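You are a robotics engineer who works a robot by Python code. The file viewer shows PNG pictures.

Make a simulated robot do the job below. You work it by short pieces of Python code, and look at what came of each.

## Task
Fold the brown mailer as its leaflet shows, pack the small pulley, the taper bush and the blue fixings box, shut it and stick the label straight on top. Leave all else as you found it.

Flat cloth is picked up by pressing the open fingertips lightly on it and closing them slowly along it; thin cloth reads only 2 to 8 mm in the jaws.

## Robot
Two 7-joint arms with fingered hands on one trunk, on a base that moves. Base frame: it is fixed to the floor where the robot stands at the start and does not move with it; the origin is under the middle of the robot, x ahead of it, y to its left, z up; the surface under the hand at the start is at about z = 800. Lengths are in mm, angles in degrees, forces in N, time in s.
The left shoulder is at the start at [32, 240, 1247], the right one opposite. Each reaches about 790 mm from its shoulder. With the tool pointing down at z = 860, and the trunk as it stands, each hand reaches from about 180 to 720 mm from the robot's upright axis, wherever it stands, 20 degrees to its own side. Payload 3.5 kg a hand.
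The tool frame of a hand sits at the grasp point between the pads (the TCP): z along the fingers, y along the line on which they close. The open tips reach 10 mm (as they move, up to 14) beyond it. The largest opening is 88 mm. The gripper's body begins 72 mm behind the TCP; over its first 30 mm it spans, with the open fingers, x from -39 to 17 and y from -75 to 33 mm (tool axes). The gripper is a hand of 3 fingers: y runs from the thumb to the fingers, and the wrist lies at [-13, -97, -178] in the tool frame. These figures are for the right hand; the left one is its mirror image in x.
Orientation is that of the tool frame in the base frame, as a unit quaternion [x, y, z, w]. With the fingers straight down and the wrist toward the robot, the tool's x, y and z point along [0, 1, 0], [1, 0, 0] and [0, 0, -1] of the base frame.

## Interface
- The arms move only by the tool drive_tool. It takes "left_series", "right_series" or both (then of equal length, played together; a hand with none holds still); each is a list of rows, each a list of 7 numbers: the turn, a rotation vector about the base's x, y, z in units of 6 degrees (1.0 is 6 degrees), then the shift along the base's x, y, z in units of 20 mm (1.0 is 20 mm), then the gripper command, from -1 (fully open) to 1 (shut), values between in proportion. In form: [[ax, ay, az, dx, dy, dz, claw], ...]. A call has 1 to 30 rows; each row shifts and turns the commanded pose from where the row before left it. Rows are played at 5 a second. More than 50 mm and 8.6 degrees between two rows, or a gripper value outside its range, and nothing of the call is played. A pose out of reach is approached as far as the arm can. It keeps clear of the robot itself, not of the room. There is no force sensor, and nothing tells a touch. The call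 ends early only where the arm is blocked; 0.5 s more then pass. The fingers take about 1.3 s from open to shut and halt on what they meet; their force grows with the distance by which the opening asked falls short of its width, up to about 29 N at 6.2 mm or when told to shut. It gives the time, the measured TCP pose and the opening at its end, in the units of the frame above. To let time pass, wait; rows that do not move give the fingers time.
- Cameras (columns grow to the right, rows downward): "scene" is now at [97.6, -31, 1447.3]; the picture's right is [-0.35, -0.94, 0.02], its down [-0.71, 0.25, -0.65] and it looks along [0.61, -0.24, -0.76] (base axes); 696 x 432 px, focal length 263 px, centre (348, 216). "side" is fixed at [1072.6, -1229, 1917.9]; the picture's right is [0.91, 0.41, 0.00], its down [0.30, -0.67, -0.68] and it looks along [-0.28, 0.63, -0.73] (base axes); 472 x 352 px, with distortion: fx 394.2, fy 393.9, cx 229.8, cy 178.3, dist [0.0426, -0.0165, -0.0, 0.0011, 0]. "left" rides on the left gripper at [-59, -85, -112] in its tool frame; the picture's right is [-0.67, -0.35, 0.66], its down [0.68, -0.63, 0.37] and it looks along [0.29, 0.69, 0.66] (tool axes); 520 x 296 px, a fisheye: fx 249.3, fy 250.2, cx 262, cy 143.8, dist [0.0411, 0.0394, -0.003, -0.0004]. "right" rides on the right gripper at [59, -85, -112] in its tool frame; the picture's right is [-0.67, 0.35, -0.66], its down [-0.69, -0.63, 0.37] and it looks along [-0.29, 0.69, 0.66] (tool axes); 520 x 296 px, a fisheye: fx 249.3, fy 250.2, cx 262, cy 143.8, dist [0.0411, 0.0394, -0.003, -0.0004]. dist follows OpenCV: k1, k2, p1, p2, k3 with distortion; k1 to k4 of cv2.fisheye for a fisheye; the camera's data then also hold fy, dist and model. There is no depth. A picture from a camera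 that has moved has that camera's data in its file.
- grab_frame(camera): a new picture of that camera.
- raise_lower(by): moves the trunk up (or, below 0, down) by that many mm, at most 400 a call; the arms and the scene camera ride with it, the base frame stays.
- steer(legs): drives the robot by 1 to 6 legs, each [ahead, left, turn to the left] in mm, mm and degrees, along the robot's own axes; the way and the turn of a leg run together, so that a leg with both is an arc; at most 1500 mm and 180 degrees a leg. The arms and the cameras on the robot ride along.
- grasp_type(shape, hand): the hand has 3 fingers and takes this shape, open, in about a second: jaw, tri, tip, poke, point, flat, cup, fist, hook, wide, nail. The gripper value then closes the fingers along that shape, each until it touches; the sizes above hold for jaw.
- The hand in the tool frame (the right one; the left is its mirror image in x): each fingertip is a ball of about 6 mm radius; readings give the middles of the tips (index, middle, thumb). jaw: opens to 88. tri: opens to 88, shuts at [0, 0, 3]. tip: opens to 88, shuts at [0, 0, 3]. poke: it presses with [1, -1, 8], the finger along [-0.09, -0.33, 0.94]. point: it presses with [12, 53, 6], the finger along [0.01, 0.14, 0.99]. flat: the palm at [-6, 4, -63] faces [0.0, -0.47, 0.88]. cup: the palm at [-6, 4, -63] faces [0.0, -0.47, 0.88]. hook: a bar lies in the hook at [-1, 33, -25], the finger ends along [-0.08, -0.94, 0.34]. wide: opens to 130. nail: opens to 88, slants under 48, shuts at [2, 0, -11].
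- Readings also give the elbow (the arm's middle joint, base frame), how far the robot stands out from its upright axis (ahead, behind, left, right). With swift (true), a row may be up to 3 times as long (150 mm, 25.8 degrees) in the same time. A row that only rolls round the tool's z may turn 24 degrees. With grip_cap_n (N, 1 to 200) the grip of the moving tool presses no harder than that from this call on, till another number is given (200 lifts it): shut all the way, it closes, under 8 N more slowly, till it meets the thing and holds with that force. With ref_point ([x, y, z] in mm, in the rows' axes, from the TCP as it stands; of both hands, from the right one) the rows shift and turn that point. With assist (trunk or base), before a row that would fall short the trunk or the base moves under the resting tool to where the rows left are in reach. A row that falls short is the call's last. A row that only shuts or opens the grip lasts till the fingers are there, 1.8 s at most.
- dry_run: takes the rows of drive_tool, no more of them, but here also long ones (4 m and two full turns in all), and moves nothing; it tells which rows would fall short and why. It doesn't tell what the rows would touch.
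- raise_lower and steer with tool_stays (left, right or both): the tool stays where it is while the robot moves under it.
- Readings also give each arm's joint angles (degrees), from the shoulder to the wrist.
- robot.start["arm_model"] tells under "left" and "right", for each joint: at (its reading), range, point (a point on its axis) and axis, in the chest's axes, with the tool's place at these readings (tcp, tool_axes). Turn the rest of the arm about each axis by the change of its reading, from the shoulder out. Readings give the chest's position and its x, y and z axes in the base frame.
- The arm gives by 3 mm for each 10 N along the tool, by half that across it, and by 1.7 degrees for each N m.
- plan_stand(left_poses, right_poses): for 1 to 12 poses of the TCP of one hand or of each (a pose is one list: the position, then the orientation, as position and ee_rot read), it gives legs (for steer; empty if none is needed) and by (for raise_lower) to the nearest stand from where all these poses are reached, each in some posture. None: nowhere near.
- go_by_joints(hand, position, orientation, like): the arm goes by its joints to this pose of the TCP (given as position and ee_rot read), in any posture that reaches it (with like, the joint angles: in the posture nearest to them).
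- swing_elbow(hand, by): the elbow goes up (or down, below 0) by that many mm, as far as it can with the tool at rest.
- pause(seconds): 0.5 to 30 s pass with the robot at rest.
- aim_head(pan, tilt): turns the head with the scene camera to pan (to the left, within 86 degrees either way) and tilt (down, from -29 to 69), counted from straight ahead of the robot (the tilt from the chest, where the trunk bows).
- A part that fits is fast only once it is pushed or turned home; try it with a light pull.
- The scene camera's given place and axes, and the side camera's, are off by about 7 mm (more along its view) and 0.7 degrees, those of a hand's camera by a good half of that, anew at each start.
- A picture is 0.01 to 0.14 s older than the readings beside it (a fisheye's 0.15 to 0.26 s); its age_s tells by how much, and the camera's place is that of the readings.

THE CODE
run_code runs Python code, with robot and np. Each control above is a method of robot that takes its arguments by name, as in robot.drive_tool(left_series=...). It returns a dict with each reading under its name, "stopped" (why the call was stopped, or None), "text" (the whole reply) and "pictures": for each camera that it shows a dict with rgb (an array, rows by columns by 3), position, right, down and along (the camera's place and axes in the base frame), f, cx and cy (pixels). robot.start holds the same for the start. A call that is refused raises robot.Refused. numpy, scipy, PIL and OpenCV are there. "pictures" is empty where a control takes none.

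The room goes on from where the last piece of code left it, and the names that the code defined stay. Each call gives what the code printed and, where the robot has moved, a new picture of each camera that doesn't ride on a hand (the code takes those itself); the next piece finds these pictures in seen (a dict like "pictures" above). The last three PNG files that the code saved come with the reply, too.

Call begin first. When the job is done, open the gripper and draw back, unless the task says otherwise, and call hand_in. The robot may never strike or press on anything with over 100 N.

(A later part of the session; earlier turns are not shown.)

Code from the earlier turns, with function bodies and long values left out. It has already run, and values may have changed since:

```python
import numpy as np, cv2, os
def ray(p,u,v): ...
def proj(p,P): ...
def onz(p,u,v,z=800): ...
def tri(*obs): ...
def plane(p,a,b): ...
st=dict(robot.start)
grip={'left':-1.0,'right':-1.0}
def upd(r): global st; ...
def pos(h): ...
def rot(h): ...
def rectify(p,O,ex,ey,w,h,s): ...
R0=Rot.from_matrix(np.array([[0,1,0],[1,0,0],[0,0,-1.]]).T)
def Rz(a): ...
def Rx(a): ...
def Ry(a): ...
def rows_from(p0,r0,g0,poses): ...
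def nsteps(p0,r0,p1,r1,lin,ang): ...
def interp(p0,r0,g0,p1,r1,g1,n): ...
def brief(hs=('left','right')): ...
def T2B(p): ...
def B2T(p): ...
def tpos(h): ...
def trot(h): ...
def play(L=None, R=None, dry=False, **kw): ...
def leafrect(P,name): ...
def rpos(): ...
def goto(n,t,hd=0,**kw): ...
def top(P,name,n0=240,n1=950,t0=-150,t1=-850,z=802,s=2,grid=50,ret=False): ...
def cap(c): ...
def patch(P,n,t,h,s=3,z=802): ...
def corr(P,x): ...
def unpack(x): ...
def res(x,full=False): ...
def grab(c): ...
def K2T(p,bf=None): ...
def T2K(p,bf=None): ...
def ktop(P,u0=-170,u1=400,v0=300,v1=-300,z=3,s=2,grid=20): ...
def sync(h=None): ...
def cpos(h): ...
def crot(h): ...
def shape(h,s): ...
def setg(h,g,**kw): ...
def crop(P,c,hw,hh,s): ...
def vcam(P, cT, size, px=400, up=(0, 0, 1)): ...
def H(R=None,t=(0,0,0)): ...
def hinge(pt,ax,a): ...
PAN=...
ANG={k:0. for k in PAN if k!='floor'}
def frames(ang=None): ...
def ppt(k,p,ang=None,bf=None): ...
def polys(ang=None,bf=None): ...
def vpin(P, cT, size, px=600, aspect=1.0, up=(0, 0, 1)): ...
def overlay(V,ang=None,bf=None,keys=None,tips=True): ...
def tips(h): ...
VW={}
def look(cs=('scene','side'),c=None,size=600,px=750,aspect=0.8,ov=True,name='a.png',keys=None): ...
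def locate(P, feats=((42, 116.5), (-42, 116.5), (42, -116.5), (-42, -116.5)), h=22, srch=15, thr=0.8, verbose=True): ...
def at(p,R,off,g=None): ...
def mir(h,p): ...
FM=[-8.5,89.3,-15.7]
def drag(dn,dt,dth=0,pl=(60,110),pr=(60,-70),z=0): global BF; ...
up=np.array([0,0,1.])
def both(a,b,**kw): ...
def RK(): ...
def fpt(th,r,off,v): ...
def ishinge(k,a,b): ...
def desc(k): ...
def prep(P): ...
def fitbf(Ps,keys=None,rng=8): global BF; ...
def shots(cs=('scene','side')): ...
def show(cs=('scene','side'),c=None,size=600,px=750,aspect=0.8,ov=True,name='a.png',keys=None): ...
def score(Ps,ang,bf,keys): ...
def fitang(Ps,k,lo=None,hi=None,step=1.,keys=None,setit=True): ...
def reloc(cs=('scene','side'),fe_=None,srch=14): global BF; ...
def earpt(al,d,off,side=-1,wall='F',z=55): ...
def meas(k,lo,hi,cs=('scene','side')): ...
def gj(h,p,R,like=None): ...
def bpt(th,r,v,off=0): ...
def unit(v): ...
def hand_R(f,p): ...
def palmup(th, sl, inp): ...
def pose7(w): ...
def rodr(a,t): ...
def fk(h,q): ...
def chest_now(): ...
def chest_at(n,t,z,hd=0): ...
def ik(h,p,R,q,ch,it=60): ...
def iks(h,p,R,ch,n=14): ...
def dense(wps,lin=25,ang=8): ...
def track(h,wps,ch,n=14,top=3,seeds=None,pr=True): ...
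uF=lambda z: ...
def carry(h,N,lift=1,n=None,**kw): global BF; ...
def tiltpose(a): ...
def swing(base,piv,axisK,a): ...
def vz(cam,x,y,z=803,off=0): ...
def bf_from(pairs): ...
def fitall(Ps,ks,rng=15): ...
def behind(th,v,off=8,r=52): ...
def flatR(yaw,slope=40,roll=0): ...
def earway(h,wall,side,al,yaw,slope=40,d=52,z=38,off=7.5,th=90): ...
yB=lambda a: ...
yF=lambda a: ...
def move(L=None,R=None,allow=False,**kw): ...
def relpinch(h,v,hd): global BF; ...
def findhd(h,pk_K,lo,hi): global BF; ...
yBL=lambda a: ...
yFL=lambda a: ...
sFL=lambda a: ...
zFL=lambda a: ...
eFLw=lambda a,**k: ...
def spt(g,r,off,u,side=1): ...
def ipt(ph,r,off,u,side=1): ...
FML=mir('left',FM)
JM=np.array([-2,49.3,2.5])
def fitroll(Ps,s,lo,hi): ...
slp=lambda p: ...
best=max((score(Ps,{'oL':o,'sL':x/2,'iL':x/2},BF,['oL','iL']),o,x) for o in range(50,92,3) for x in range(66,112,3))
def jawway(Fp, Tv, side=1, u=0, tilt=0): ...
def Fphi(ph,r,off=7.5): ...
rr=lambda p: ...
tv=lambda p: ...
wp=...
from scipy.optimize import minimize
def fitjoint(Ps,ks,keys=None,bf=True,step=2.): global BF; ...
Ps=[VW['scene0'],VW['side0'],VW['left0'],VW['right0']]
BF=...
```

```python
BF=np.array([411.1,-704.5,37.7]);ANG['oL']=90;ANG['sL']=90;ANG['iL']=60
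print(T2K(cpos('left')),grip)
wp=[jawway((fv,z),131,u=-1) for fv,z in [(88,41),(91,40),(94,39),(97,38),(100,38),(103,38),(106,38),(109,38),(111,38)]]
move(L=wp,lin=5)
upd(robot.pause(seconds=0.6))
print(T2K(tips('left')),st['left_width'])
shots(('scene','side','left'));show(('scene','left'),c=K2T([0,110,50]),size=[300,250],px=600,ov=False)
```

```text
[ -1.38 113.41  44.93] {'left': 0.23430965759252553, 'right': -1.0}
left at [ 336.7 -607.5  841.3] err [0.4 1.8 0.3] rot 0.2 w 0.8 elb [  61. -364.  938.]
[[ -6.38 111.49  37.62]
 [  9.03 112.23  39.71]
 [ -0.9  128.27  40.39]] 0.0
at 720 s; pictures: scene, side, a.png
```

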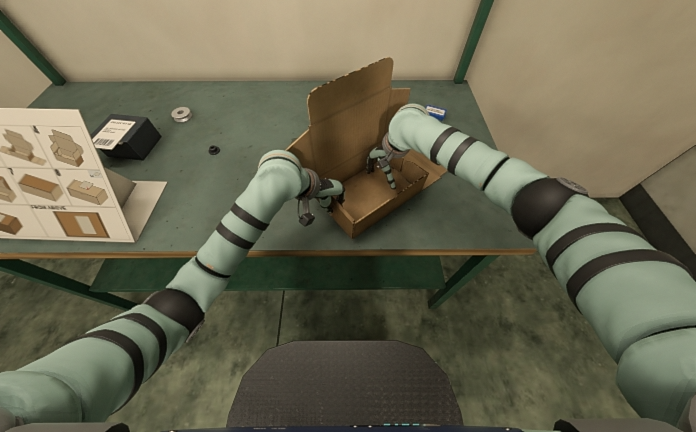

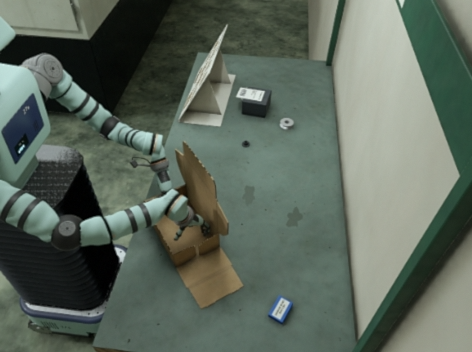

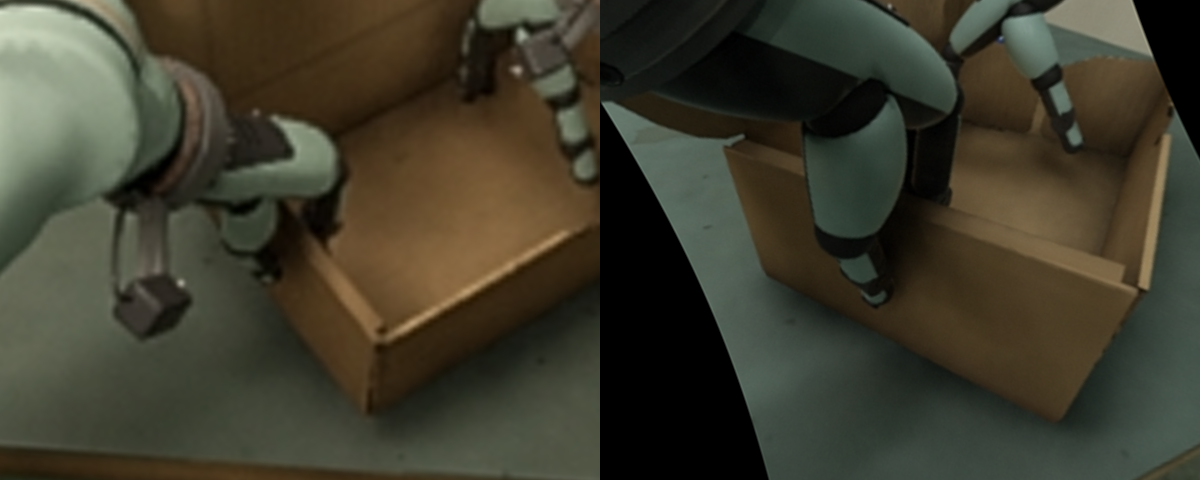

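```python
move(L=[jawway((111,35),131,u=-1)],lin=2)
move(L=[jawway((fv,37),tv_,u=-1) for fv,tv_ in [(108,132),(104,135),(99,139),(92,145),(85,152)]],lin=5)
upd(robot.pause(seconds=0.8))
Ps=shots(('scene','side','left'));ANG['iL']=90;print(fitang(Ps,'oL',70,100),st['left_width']);show(('scene','left'),c=K2T([0,110,50]),size=[300,250],px=600,ov=False)
```

```text
left at [ 337.7 -608.5  840.6] err [1.4 0.8 2.6] rot 0.3 w 0.0 elb [  61. -362.  935.]
left at [ 338.  -612.4  841.4] err [ 0.2 -1.   1.4] rot 0.2 w 54.3 elb [  65. -368.  935.]
oL: 92(51) 86(18) 54.3
at 731 s; pictures: scene, side, a.png
```

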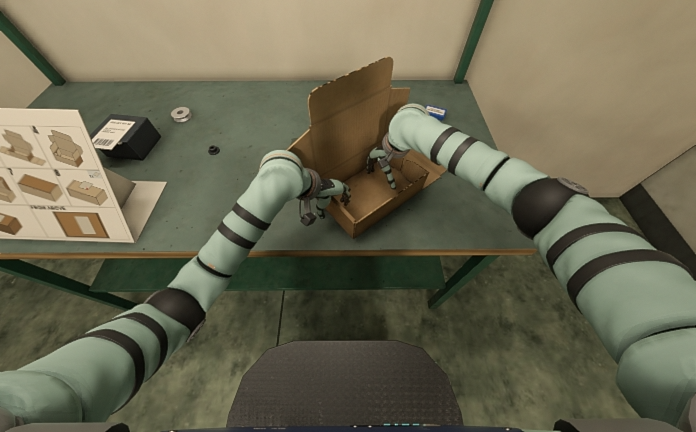

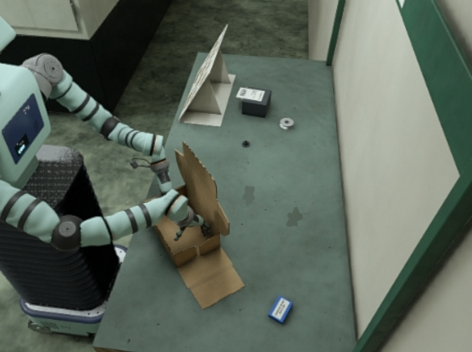

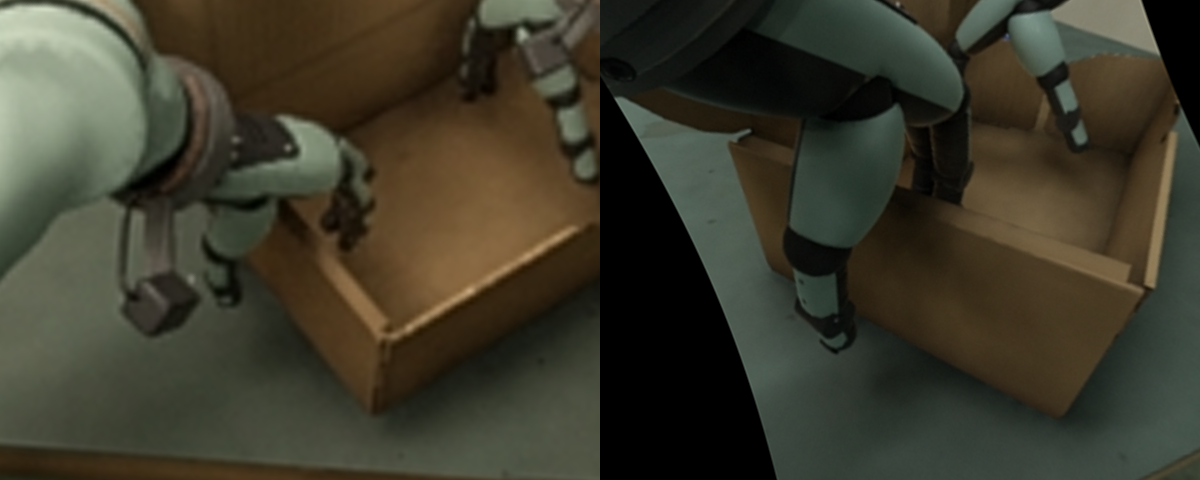

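```python
move(L=[(cpos('left')+up*90,),(np.array([300,-420,1000.]),Rz(-40)*R0,0.0)],free=True,lin=20)
move(R=[(cpos('right')+up*10+RK().apply([-6,0,0]),),(K2T([-5,-50,40]),RK()*R0,0.0),(K2T([-20,-50,130]),),(K2T([-10,-40,125]),RK()*Rz(45)*R0)],free=True,lin=20)
Ps=shots(('scene','side','right'));ANG['oL']=90;print(fitjoint(Ps,['oL','F','B']))
show(('side','right'),c=K2T([0,110,30]),size=[250,200],px=700,ov=False)
```

```text
left at [ 300.4 -419.7  999.5] err [ 0.4  0.3 -0.5] rot 0.2 w 43.4 elb [  48. -226.  995.]
right at [ 429.8 -743.1  929.9] err [ 2.2 -0.8  4.9] rot 1.4 w 43.6 elb [ 176. -988. 1091.]
BF [ 414.5 -706.1   38.3] oL=88.0 F=85.3 B=89.8 sc 974
at 738 s; pictures: scene, side, a.png
```

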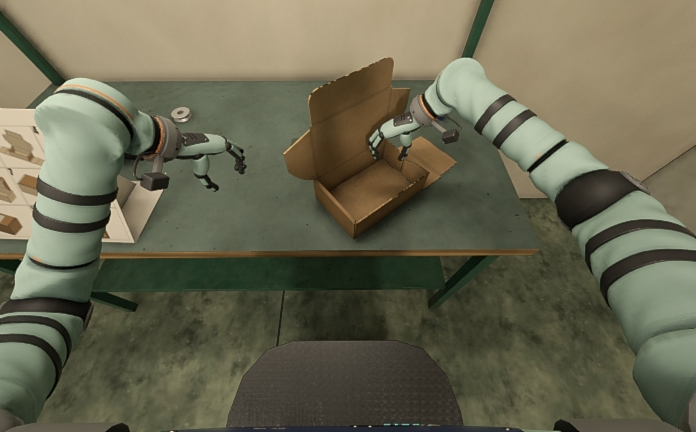

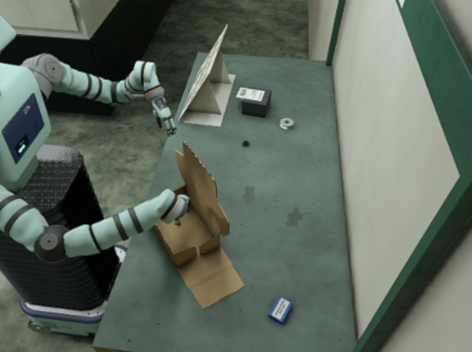

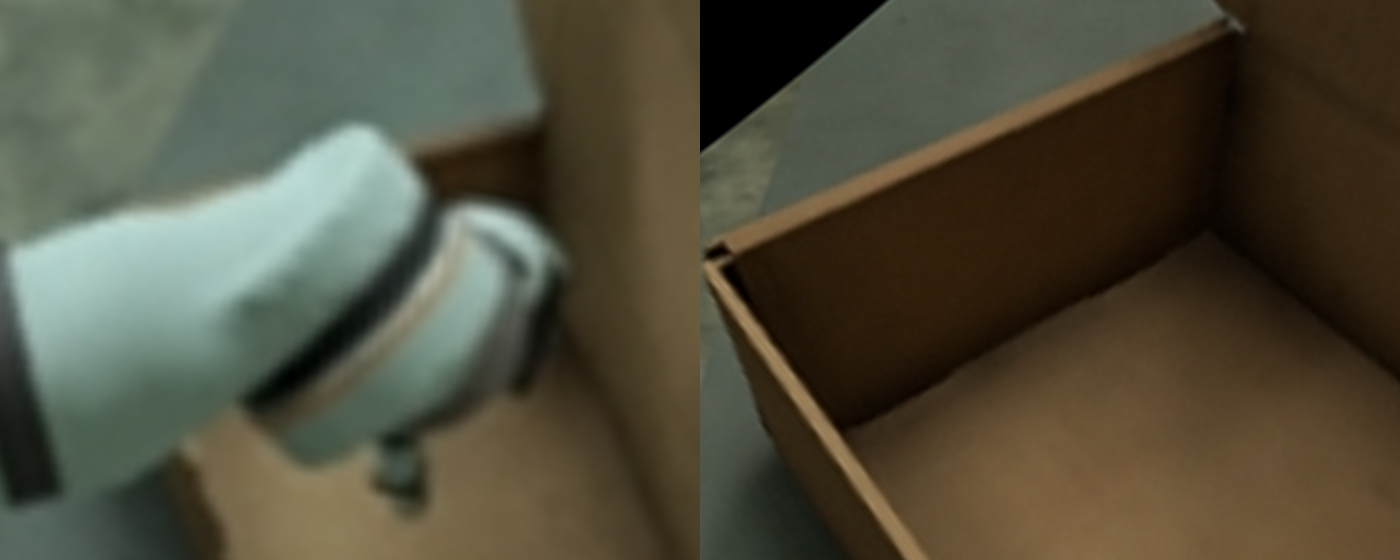

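```python
sync('right');ANG['oL']=89
move(R=[(K2T([-85,-28,125]),RK()*R0,0.0),(K2T([-84,-28,57]),),(K2T([-81,-28,57]),)],free=True,lin=20)
setg('right',1,grip_cap_n=20)
carry('right',[410,-630,-8])
Ps=findhd('right',(-80,-28),-15,20)
setg('right',0.0)
move(R=[(cpos('right')+up*70,),(np.array([300,-900,1000.]),Rz(30)*R0)],free=True)
move(L=[(K2T([-85,28,125]),RK()*R0,0.0),(K2T([-84,28,57]),),(K2T([-81,28,57]),)],free=True,lin=20)
setg('left',1,grip_cap_n=20)
carry('left',[398,-590,-42])
Ps=findhd('left',(-80,28),-50,-15)
show(size=700,px=600)
```

```text
right at [ 364.9 -777.3  855.6] err [-3.4  1.  -1.4] rot 0.3 w 43.6 elb [  102. -1063.  1049.]
right at [ 324.5 -644.   857.2] err [-0.8  1.4  0.7] rot 0.4 w 0.1 elb [ 117. -904.  973.]
BF [ 402.59 -627.13   -3.96]
right at [ 298.1 -898.3  999.2] err [-1.9  1.7 -0.8] rot 0.5 w 41.3 elb [   22. -1121.  1043.]
left at [ 321.5 -593.3  857.6] err [-2.2  0.3  0.6] rot 0.2 w 43.4 elb [  69. -356.  940.]
left at [ 356.3 -514.3  856.7] err [ 0.3  0.2 -0.5] rot 0.2 w 0.0 elb [  77. -250.  999.]
BF [ 404.1  -580.94  -34.72]
at 763 s; pictures: scene, side, a.png
```

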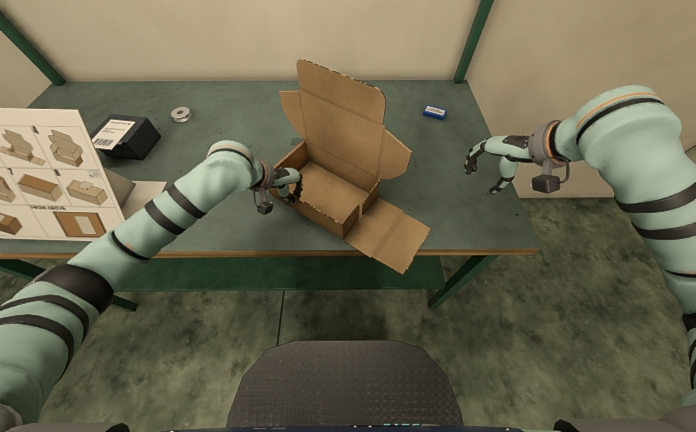

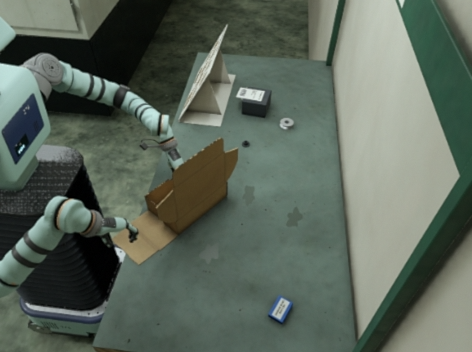

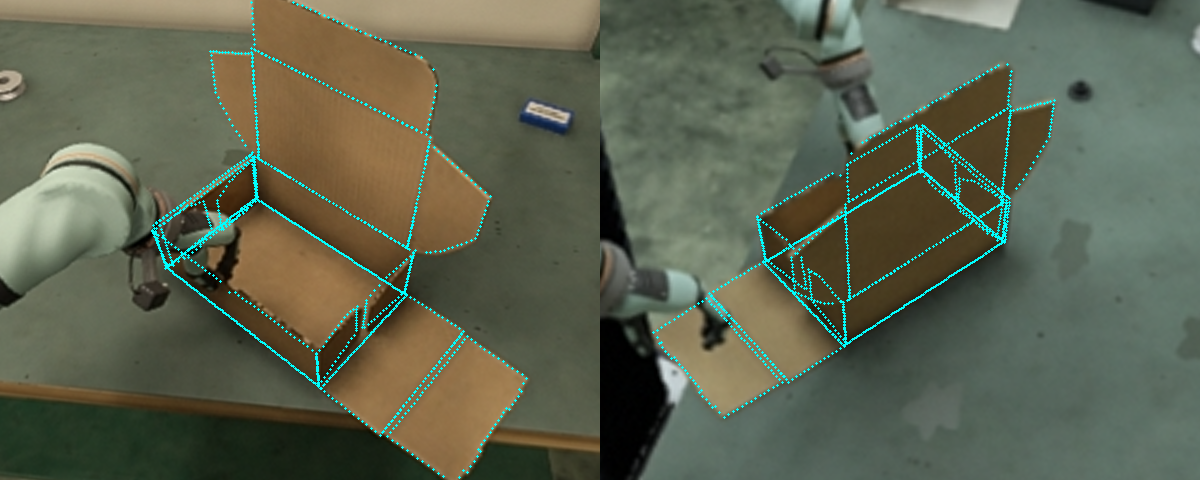

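```python
setg('left',0.0)
move(L=[(cpos('left')+up*55,),(K2T([-10,50,112]),RK()*R0,0.0),(K2T([-8,50,35]),),(K2T([5,50,20]),None,-1),(K2T([12,50,18]),)],free=True,lin=20)
move(L=[(K2T([12,50,7.5]),)],lin=5)
JML=mir('left',JM);ptip=cpos('left')+crot('left').apply(JML)
move(L=[at(ptip,RK()*Ry(a)*R0,JML) for a in (3,6,9,12)],ang=3)
shape('right','flat')
move(R=[at(K2T([-38,-320,90]),flatR(90,30),FM)],free=True)
Ps=shots(('scene','side','right'));print(fitjoint(Ps,['F','B']),fitall(Ps,['wR','eBR','eFR','lid'],10),T2K(tips('left')))
pS=[at(K2T([-38,-318,-22]),flatR(90,30),FM),at(K2T([-38,-266,-22]),flatR(90,30),FM)]+[at(spt(g,138,8,-20,-1),flatR(90,30),FM) for g in (10,45,90)]+[at(ipt(p,50,8,0,-1),flatR(90,45),FM) for p in (45,90,120)]
move(R=pS,dry=True,lin=60,ang=20)
show(('scene','right'),c=K2T([0,-120,50]),size=[400,300],px=600,ov=True)
```

```text
left at [ 442.8 -547.7  819. ] err [ 0.3 -1.   1. ] rot 0.2 w 81.0 elb [ 128. -319. 1002.]
left at [ 441.5 -545.9  810.7] err [-0.9  0.8  3.2] rot 0.7 w 80.4 elb [ 129. -321. 1004.]
left at [ 444.2 -548.   822.2] err [ 0.4 -0.4  4.5] rot 1.3 w 81.0 elb [ 154. -349. 1027.]
right at [ 131.2 -889.4  872. ] err [-1.7  1.4 -1.2] rot 0.1 w 0.0 elb [ -168. -1090.   975.]
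BF [ 404.  -580.7  -34.8] F=86.7 B=87.3 sc 1024 wR: 0(13) | eBR: 87(3) 96(1) | eFR: 90(21) | lid: 0(162) [[ 61.99  45.77  10.3 ]
 [ 63.37  59.97   9.41]
 [-35.4   51.2   31.75]]
every row is in reach
right fingertips at the last pose, as now bent (base frame): [[509.0, -510.0, 871.0], [528.0, -511.0, 864.0], [477.0, -529.0, 897.0]]
at 779 s; pictures: scene, side, a.png
```

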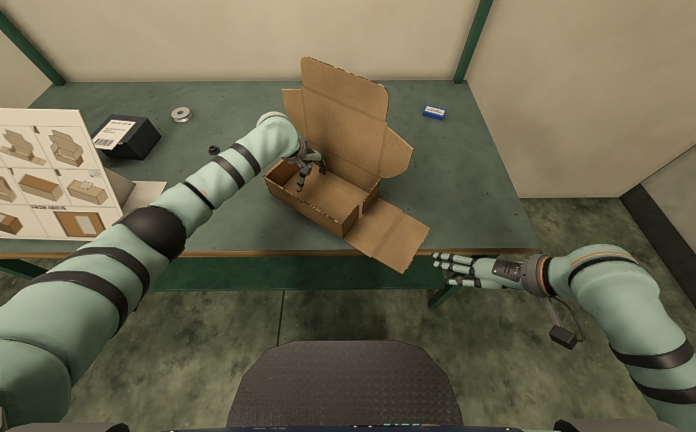

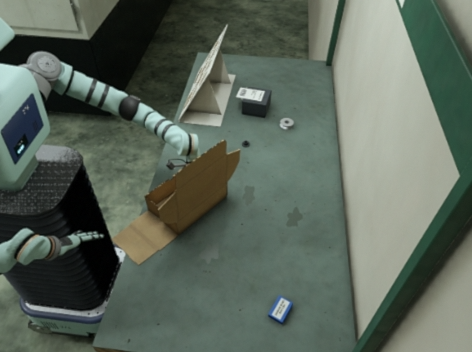

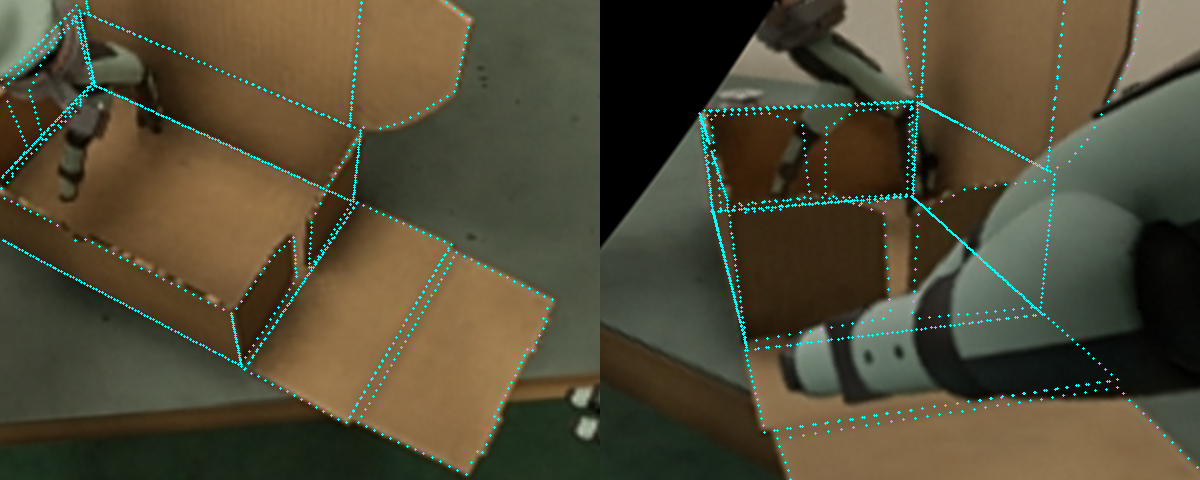

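```python
RF=flatR(90,30)
move(R=[at(K2T([-38,-318,-22]),RF,FM)],free=True,lin=20)
move(R=[at(K2T([-38,-266,-22]),RF,FM)],lin=12)
move(R=[at(spt(g,np.interp(g,[0,20,50],[142,140,132]),8,-38,-1),RF,FM) for g in np.arange(0,51,2.5)],lin=10)
move(R=[at(spt(g,132,8,-38,-1),RF,FM) for g in np.arange(45,19,-5)]+[at(spt(20,132,8,15,-1),RF,FM)],lin=15)
Ps=shots(('scene','side','right'));ANG['oR']=30;print(fitall(Ps,['oR','sR'],15),fitjoint(Ps,['oR','B']))
move(R=[at(spt(g,np.interp(g,[50,90],[132,125]),np.interp(g,[50,90],[8,4]),15,-1),RF,FM) for g in np.arange(25,91,2.5)],lin=10)
Ps=shots(('scene','side','right'));ANG['oR']=88;print(fitall(Ps,['oR','sR'],12),fitjoint(Ps,['oR','B','F']),T2K(tips('left')))
show(('scene','right'),c=K2T([0,-110,70]),size=[400,300],px=600,ov=True)
```

```text
right at [ 131.6 -889.1  762.5] err [-2.  -0.6  1.3] rot 0.2 w 0.0 elb [ -199. -1037.   942.]
right at [ 162.9 -844.   761.3] err [-0.4  1.7  0.1] rot 0.1 w 0.0 elb [ -157. -1009.   919.]
right at [ 192.7 -803.8  879.6] err [-0.2 -0.8 -1.1] rot 0.5 w 0.0 elb [  -65. -1036.   926.]
right at [ 217.1 -860.5  823. ] err [1.1 2.1 0.7] rot 0.5 w 0.0 elb [  -90. -1042.   928.]
oR: 25(88) 45(-41) | sR: 0(43) 15(-25) BF [ 403.3 -580.8  -35.7] oR=27.1 B=87.3 sc 880
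right at [ 283.1 -758.9  910.3] err [-0.4  2.1  0.6] rot 0.4 w 0.0 elb [   41. -1011.   950.]
oR: 92(70) 76(-18) | sR: 1(42) BF [ 405.1 -579.7  -35.6] oR=90.9 B=86.3 F=85.4 sc 749 [[ 60.85  45.16  10.27]
 [ 61.6   58.57   9.76]
 [-36.55  49.26  31.99]]
at 804 s; pictures: scene, side, a.png
```

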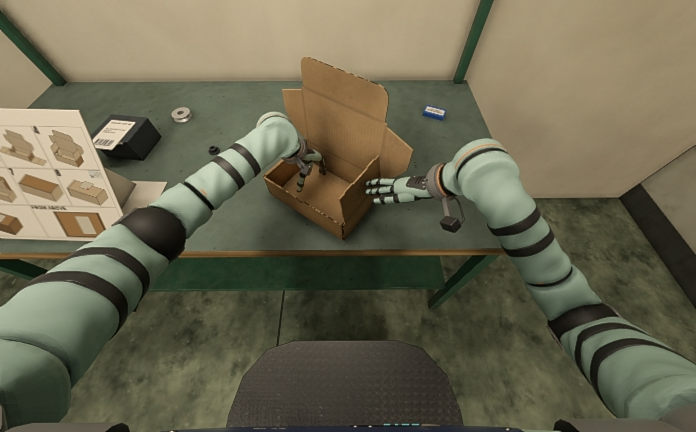

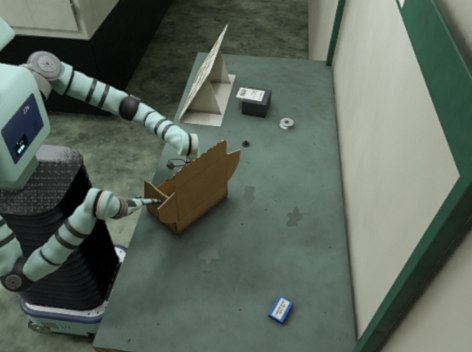

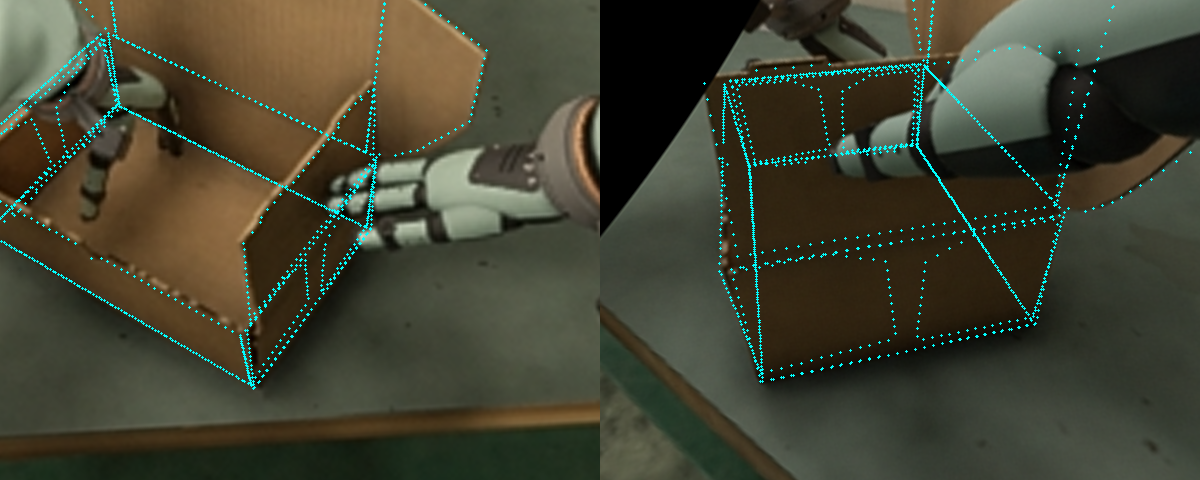

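```python
move(R=[at(ipt(p,52,7.5,15,-1),flatR(90,slp(p)),FM) for p in np.arange(8,71,4)],lin=8)
B_=BF.copy()
Ps=shots(('scene','side','right'));ANG['oR']=90;print(fitroll(Ps,'R',40,90),fitjoint(Ps,['oR','B','F']))
show(('scene','right'),c=K2T([0,-110,70]),size=[400,300],px=600,ov=True,name='b.png')
if np.abs(BF-B_).max()<5 and 85<ANG['oR']<96:
    move(R=[at(ipt(p,52,7.5,15,-1),flatR(90,slp(p)),FM) for p in np.arange(74,127,4)],lin=8)
    move(R=[at(ipt(p,52,7.5,15,-1),flatR(90,slp(p)),FM) for p in np.arange(120,59,-10)]+[at(K2T([12,-105,135]),flatR(90,40),FM),at(K2T([0,-150,165]),flatR(90,40),FM)],lin=10)
    shape('right','jaw')
    Ps=shots(('scene','side','right'))
    best=max((score(Ps,{'oR':o,'sR':x/2,'iR':x/2},BF,['oR','iR']),o,x) for o in range(50,92,3) for x in range(66,112,3));print(best)
    ANG['oR']=best[1];ANG['sR']=ANG['iR']=best[2]/2
    print(fitjoint(Ps,['oR','iR','B','F']))
    show(('scene','right'),c=K2T([0,-110,60]),size=[350,300],px=600,ov=True)
```

```text
right at [ 314.5 -718.4  912.8] err [-0.1 -1.1  1.4] rot 0.3 w 0.0 elb [ 112. -968.  986.]
rollR 62.5 (45) BF [ 405.  -580.   -35.4] oR=89.7 B=86.5 F=86.2 sc 930
right at [ 319.4 -712.1  879.2] err [ 0.9  1.  -0.2] rot 0.6 w 0.0 elb [ 135. -938.  999.]
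right at [ 258.5 -770.9  965.2] err [-0.2  0.3  1.3] rot 0.5 w 0.0 elb [   92. -1032.  1007.]
(np.float64(163.42620283077508), 65, 81)
BF [ 405.5 -581.2  -35.3] oR=64.9 iR=42.5 B=87.0 F=85.0 sc 999
at 825 s; pictures: scene, side, b.png, a.png
```

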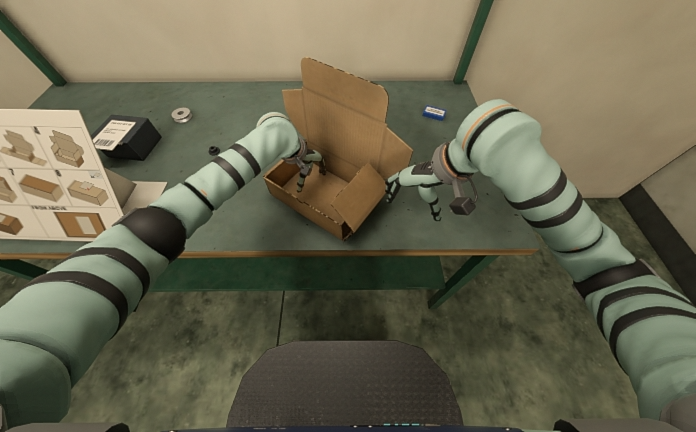

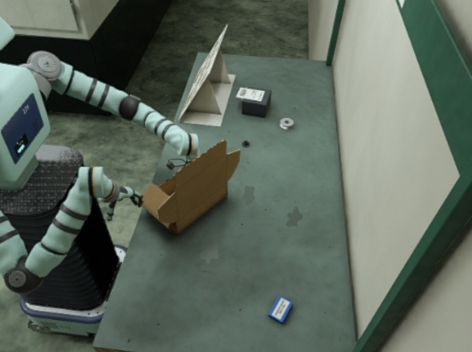

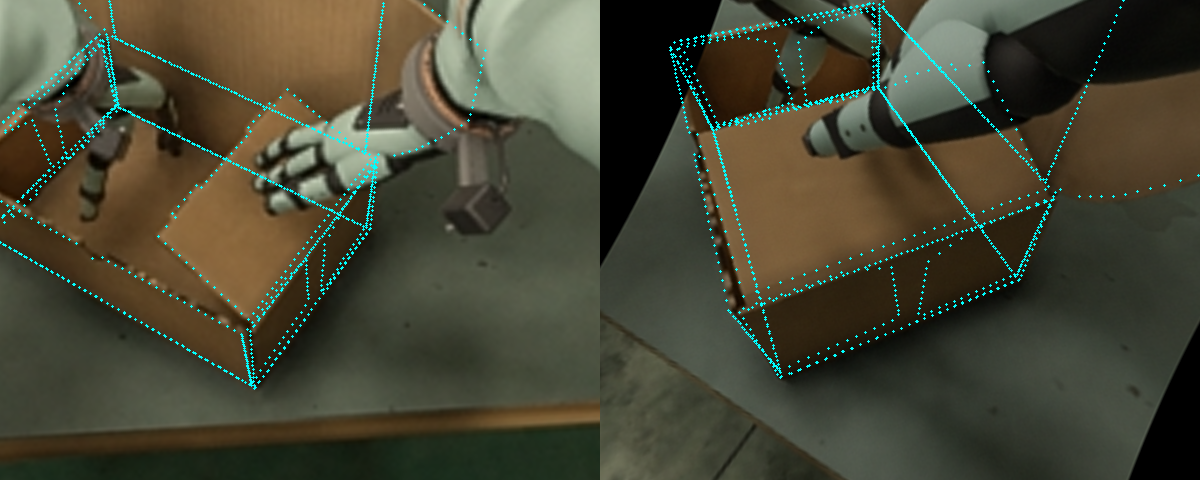

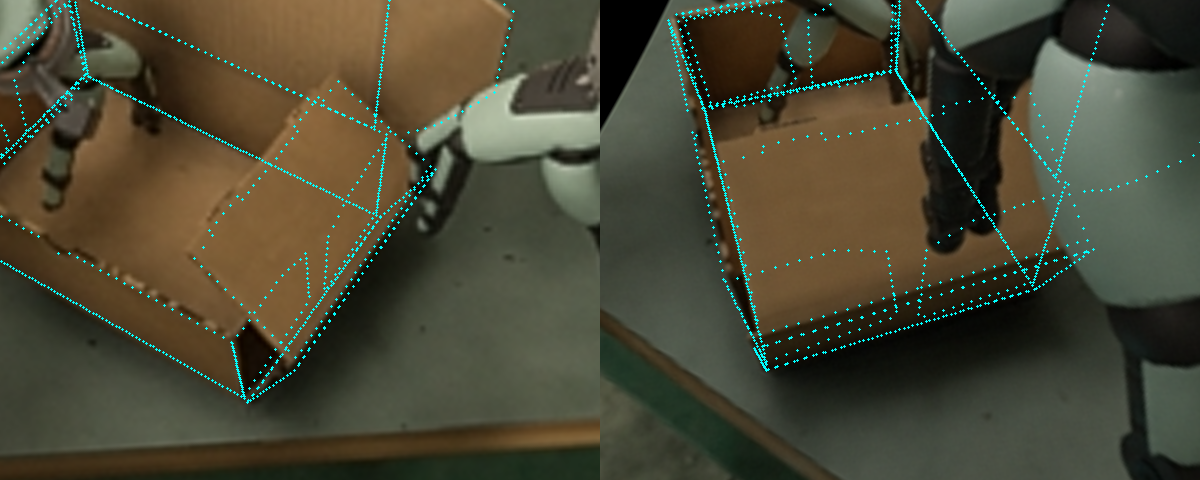

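```python
jw=lambda F,T,**k:jawway(F,T,side=-1,**k)
move(R=[jw((104,135),210),jw((104,118),210)],free=True,lin=20)
tv=lambda p:np.interp(p,[90,110,135,180],[175,165,133.5,132])
move(R=[jw((103,109),210),jw((90,102),200),jw((78,96),190)]+[jw(Fphi(p,rr(p)),tv(p)) for p in np.arange(90,151,4)],lin=7)
Ps=shots(('scene','side','right'));ANG['oR']=90;ANG['sR']=90;ANG['iR']=60;print(fitjoint(Ps,['oR','B','F']),T2K(tips('right')))
show(('scene','right'),c=K2T([0,-110,50]),size=[300,250],px=600,ov=False,name='b.png')
if 85<ANG['oR']<95:
    ptip=cpos('left')+crot('left').apply(JML)
    move(L=[at(ptip,RK()*Ry(6)*R0,JML)],ang=3,quiet=True)
    move(R=[jw((fv,z),131) for fv,z in [(88,41),(91,40),(94,39),(97,38),(100,38),(103,38),(106,38),(109,38),(111,38)]],lin=5)
    upd(robot.pause(seconds=0.6));print(T2K(tips('right')),st['right_width'])
    move(R=[jw((111,35),131)],lin=2)
    move(R=[jw((fv,37),tv_) for fv,tv_ in [(108,132),(104,135),(99,139),(92,145),(85,152)]],lin=5)
    upd(robot.pause(seconds=0.8))
    Ps=shots(('scene','side','right'));ANG['iR']=90;print(fitjoint(Ps,['oR','B','F']))
    show(('scene','right'),c=K2T([0,-110,50]),size=[300,250],px=600,ov=False)
```

```text
right at [ 318.3 -706.5  923.1] err [1.8 0.3 2.1] rot 0.3 w 79.9 elb [  87. -962.  961.]
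right at [ 341.8 -669.6  844.2] err [-0.4  0.9 -0.7] rot 0.3 w 36.0 elb [  79. -923.  943.]
BF [ 404.2 -580.4  -34.7] oR=89.6 B=87.0 F=84.9 sc 788 [[  -5.05  -85.3    40.91]
 [   8.64  -86.48   41.09]
 [  -0.76 -132.36   42.1 ]]
right at [ 336.1 -677.9  841.5] err [0.7 2.  0.5] rot 0.4 w 20.3 elb [  71. -930.  940.]
[[  -6.8  -103.99   39.47]
 [   7.31 -102.76   39.68]
 [  -1.54 -132.22   40.4 ]] 19.4
right at [ 335.9 -677.4  841.4] err [0.5 2.5 3.4] rot 0.7 w 19.7 elb [  67. -930.  940.]
right at [ 334.5 -677.8  839.4] err [-2.3 -0.  -0.6] rot 0.4 w 55.6 elb [  68. -930.  936.]
BF [ 403.4 -582.4  -34.9] oR=90.1 B=87.3 F=85.7 sc 761
at 851 s; pictures: scene, side, b.png, a.png
```

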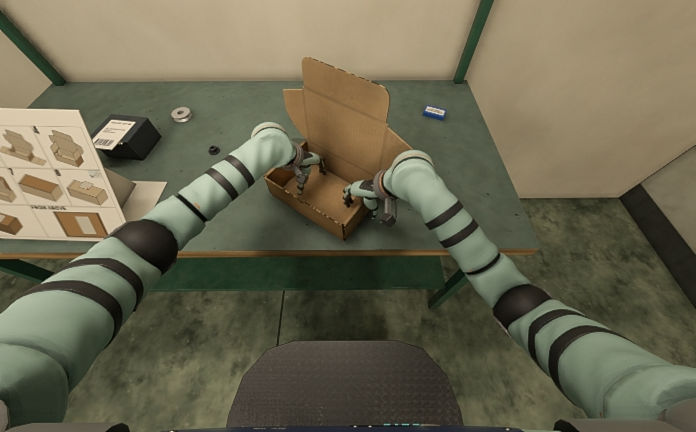

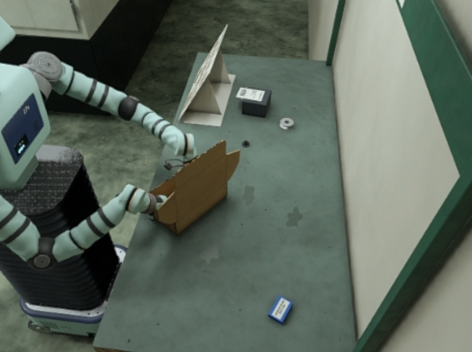

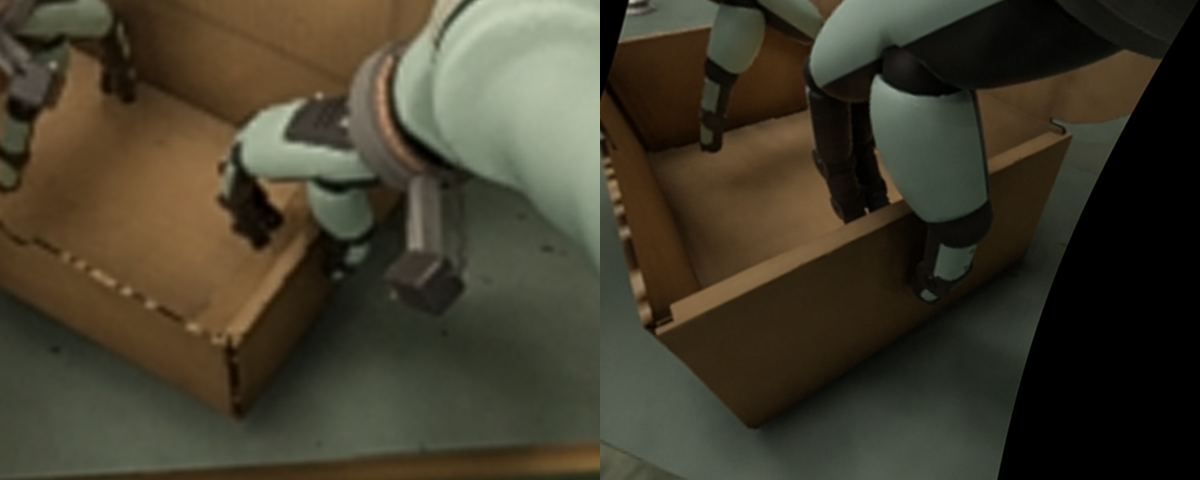

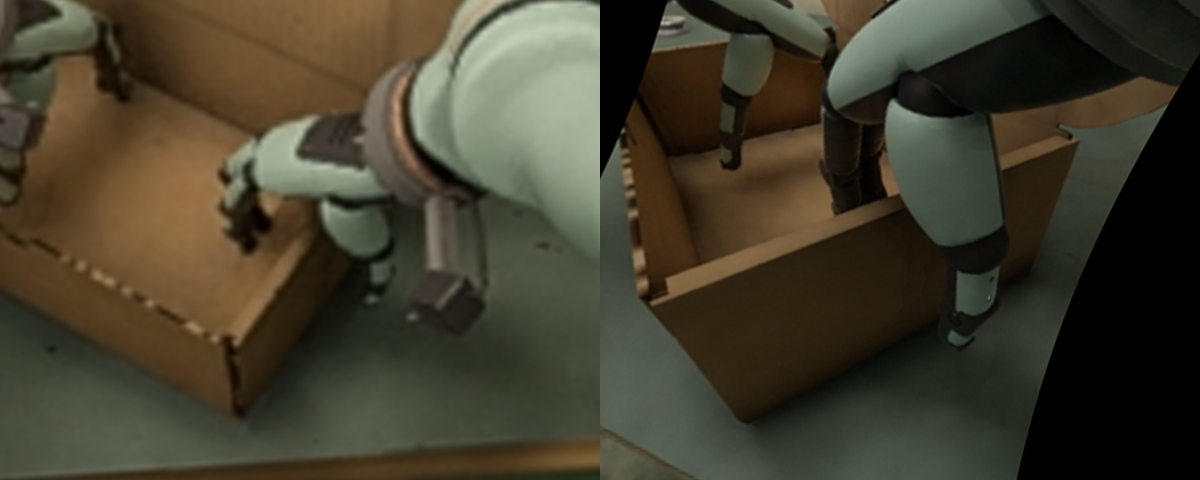

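```python
move(R=[(cpos('right')+up*75,)],lin=20,quiet=True)
move(L=[(cpos('left')+up*10+RK().apply([-6,0,0]),),(K2T([-5,50,40]),RK()*R0,0.0),(K2T([-20,50,125]),),(K2T([-15,45,115]),RK()*Rz(-55)*R0)],free=True,lin=20)
Ps=shots(('scene','side','left'));print(fitjoint(Ps,['oR','B','F']),fitang(Ps[2:],'iR',65,95))
show(('left',),c=K2T([0,-105,30]),size=[200],px=900,ov=False)
```

```text
left at [ 417.8 -535.3  915.3] err [1.  1.6 0.3] rot 0.4 w 43.4 elb [ 166. -320. 1065.]
BF [ 402.2 -582.7  -35.8] oR=92.1 B=86.4 F=89.8 sc 837 iR: 73(20) 95(0)
at 858 s; pictures: scene, side, a.png
```

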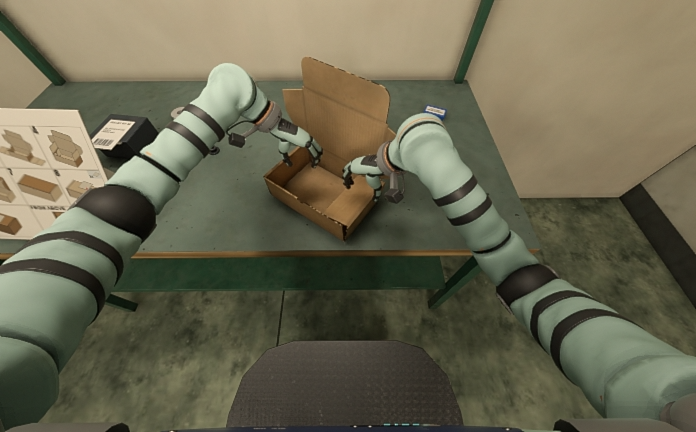

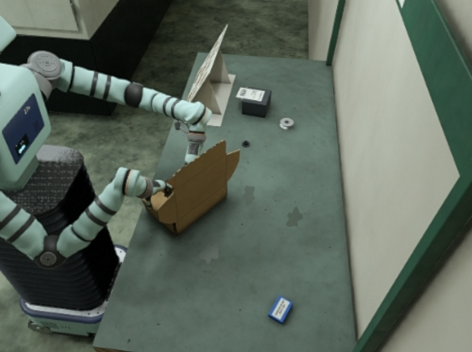

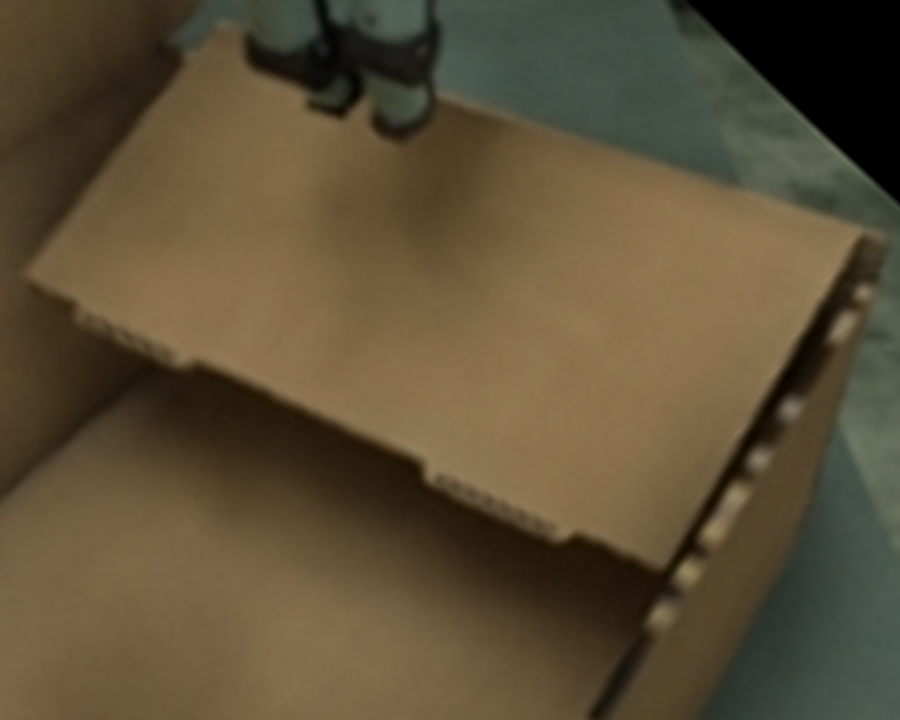

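```python
ANG['oR']=90;ANG['sR']=75;ANG['iR']=42;print(fitjoint(Ps,['oR','iR','B','F']))
rr2=lambda p:np.interp(p,[110,140,165],[54,53,48])
move(R=[jw((66,115),140),jw((66,85),138)],free=True,lin=20,grip_cap_n=200)
move(R=[jw(Fphi(p,rr2(p)),np.interp(p,[110,130],[137,131.5])) for p in np.arange(110,163,4)],lin=7)
print(T2K(tips('right')),st['right_width'])
shots(('left',));show(('left',),c=K2T([0,-105,30]),size=[200],px=600,ov=False,name='b.png')
z0=Fphi(162,rr2(162))[1];f0=Fphi(162,rr2(162))[0];print(f0,z0)
move(R=[jw((f0+(113-f0)*s,z0+5*s),131,tilt=10*s) for s in np.linspace(0.125,1,8)],lin=5)
upd(robot.pause(seconds=0.6));print(T2K(tips('right')),st['right_width'])
shots(('left',));show(('left',),c=K2T([0,-105,30]),size=[200],px=600,ov=False)
```

```text
BF [ 402.1 -582.8  -35.9] oR=90.8 iR=42.8 B=86.4 F=89.7 sc 884
right at [ 340.9 -664.6  887.3] err [-1.4  0.8 -0.7] rot 0.2 w 60.6 elb [  88. -923.  955.]
right at [ 336.3 -673.9  839.3] err [0.4 0.4 0.7] rot 0.2 w 24.9 elb [  69. -930.  937.]
[[  -4.54  -94.59   36.39]
 [   9.86  -93.11   38.05]
 [  -0.39 -125.69   37.19]] 24.9
94.4288759872955 35.61310478862912
right at [ 331.5 -684.7  842.6] err [ 1.2 -2.7  0.6] rot 0.3 w 17.6 elb [  36. -945.  925.]
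[[  -2.43 -112.5    42.29]
 [  10.27 -110.27   42.84]
 [   2.05 -127.74   41.8 ]] 13.2
at 866 s; pictures: scene, side, b.png, a.png
```

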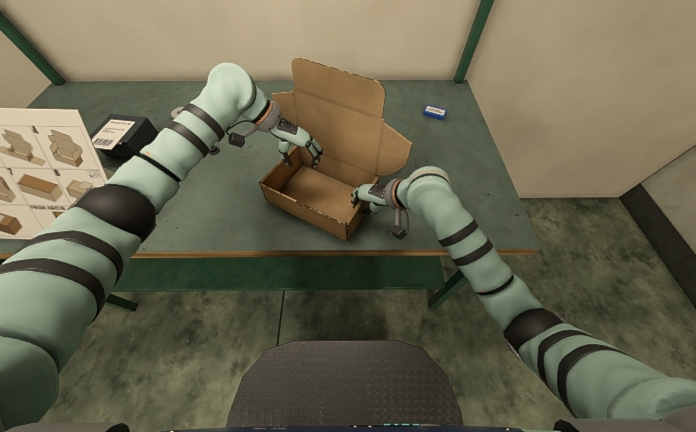

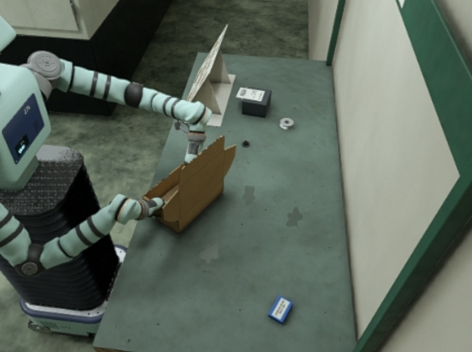

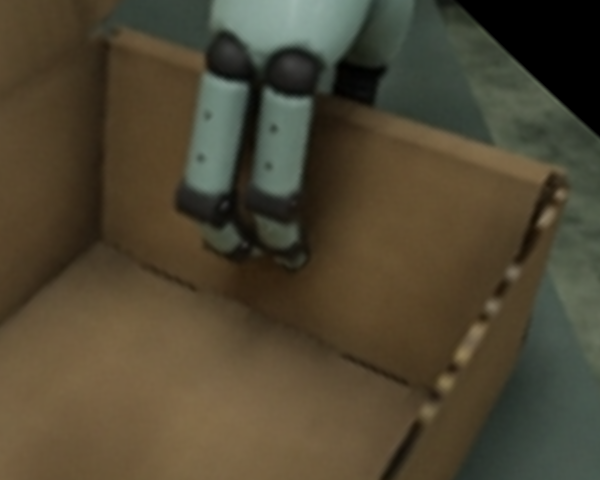

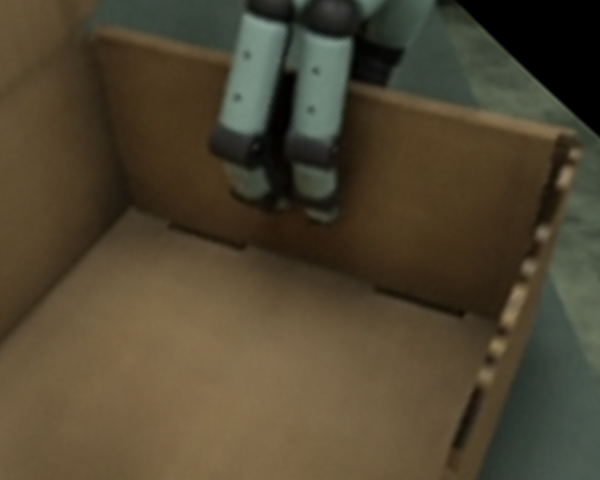

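```python
move(R=[jw((113,z0+5-6*s),131,tilt=10-8*s) for s in np.linspace(0.25,1,4)],lin=3)
move(R=[jw((fv,z0+1),tv_,tilt=2) for fv,tv_ in [(109,132),(104,136),(99,141),(92,147),(85,154)]],lin=5)
upd(robot.pause(seconds=0.8))
shots(('left',));show(('left',),c=K2T([0,-105,30]),size=[200],px=600,ov=False,name='b.png')
move(R=[(cpos('right')+up*85,)],lin=15,quiet=True)
Ps=shots(('scene','side','left'));ANG['oR']=90;ANG['sR']=90;ANG['iR']=90
def findbox(Ps,rngs=(12,10),keys=None):
    global BF
    keys=keys or ['oL','oR','F','B','lid','tuck','wL','wR']
    best=max(((score(Ps[:2],None,BF+[a,b,c],keys),a,b,c) for a in np.linspace(-rngs[0],rngs[0],5) for b in np.linspace(-rngs[0],rngs[0],5) for c in np.linspace(-rngs[1],rngs[1],9)))
    BF=BF+best[1:]
findbox(Ps);print(fitjoint(Ps,['oR','oL','B','F']))
show(('scene','left'),c=K2T([0,-105,30]),size=[450,200],px=700,ov=False)
```

```text
right at [ 331.6 -682.2  837.2] err [ 1.1 -0.5 -0.1] rot 0.3 w 12.1 elb [  58. -942.  934.]
right at [ 333.5 -679.3  837.4] err [ 1.6  0.3 -1. ] rot 0.1 w 57.0 elb [  59. -939.  936.]
BF [ 396.8 -574.6  -30.1] oR=89.3 oL=89.0 B=86.4 F=90.3 sc 962
at 873 s; pictures: scene, side, b.png, a.png
```

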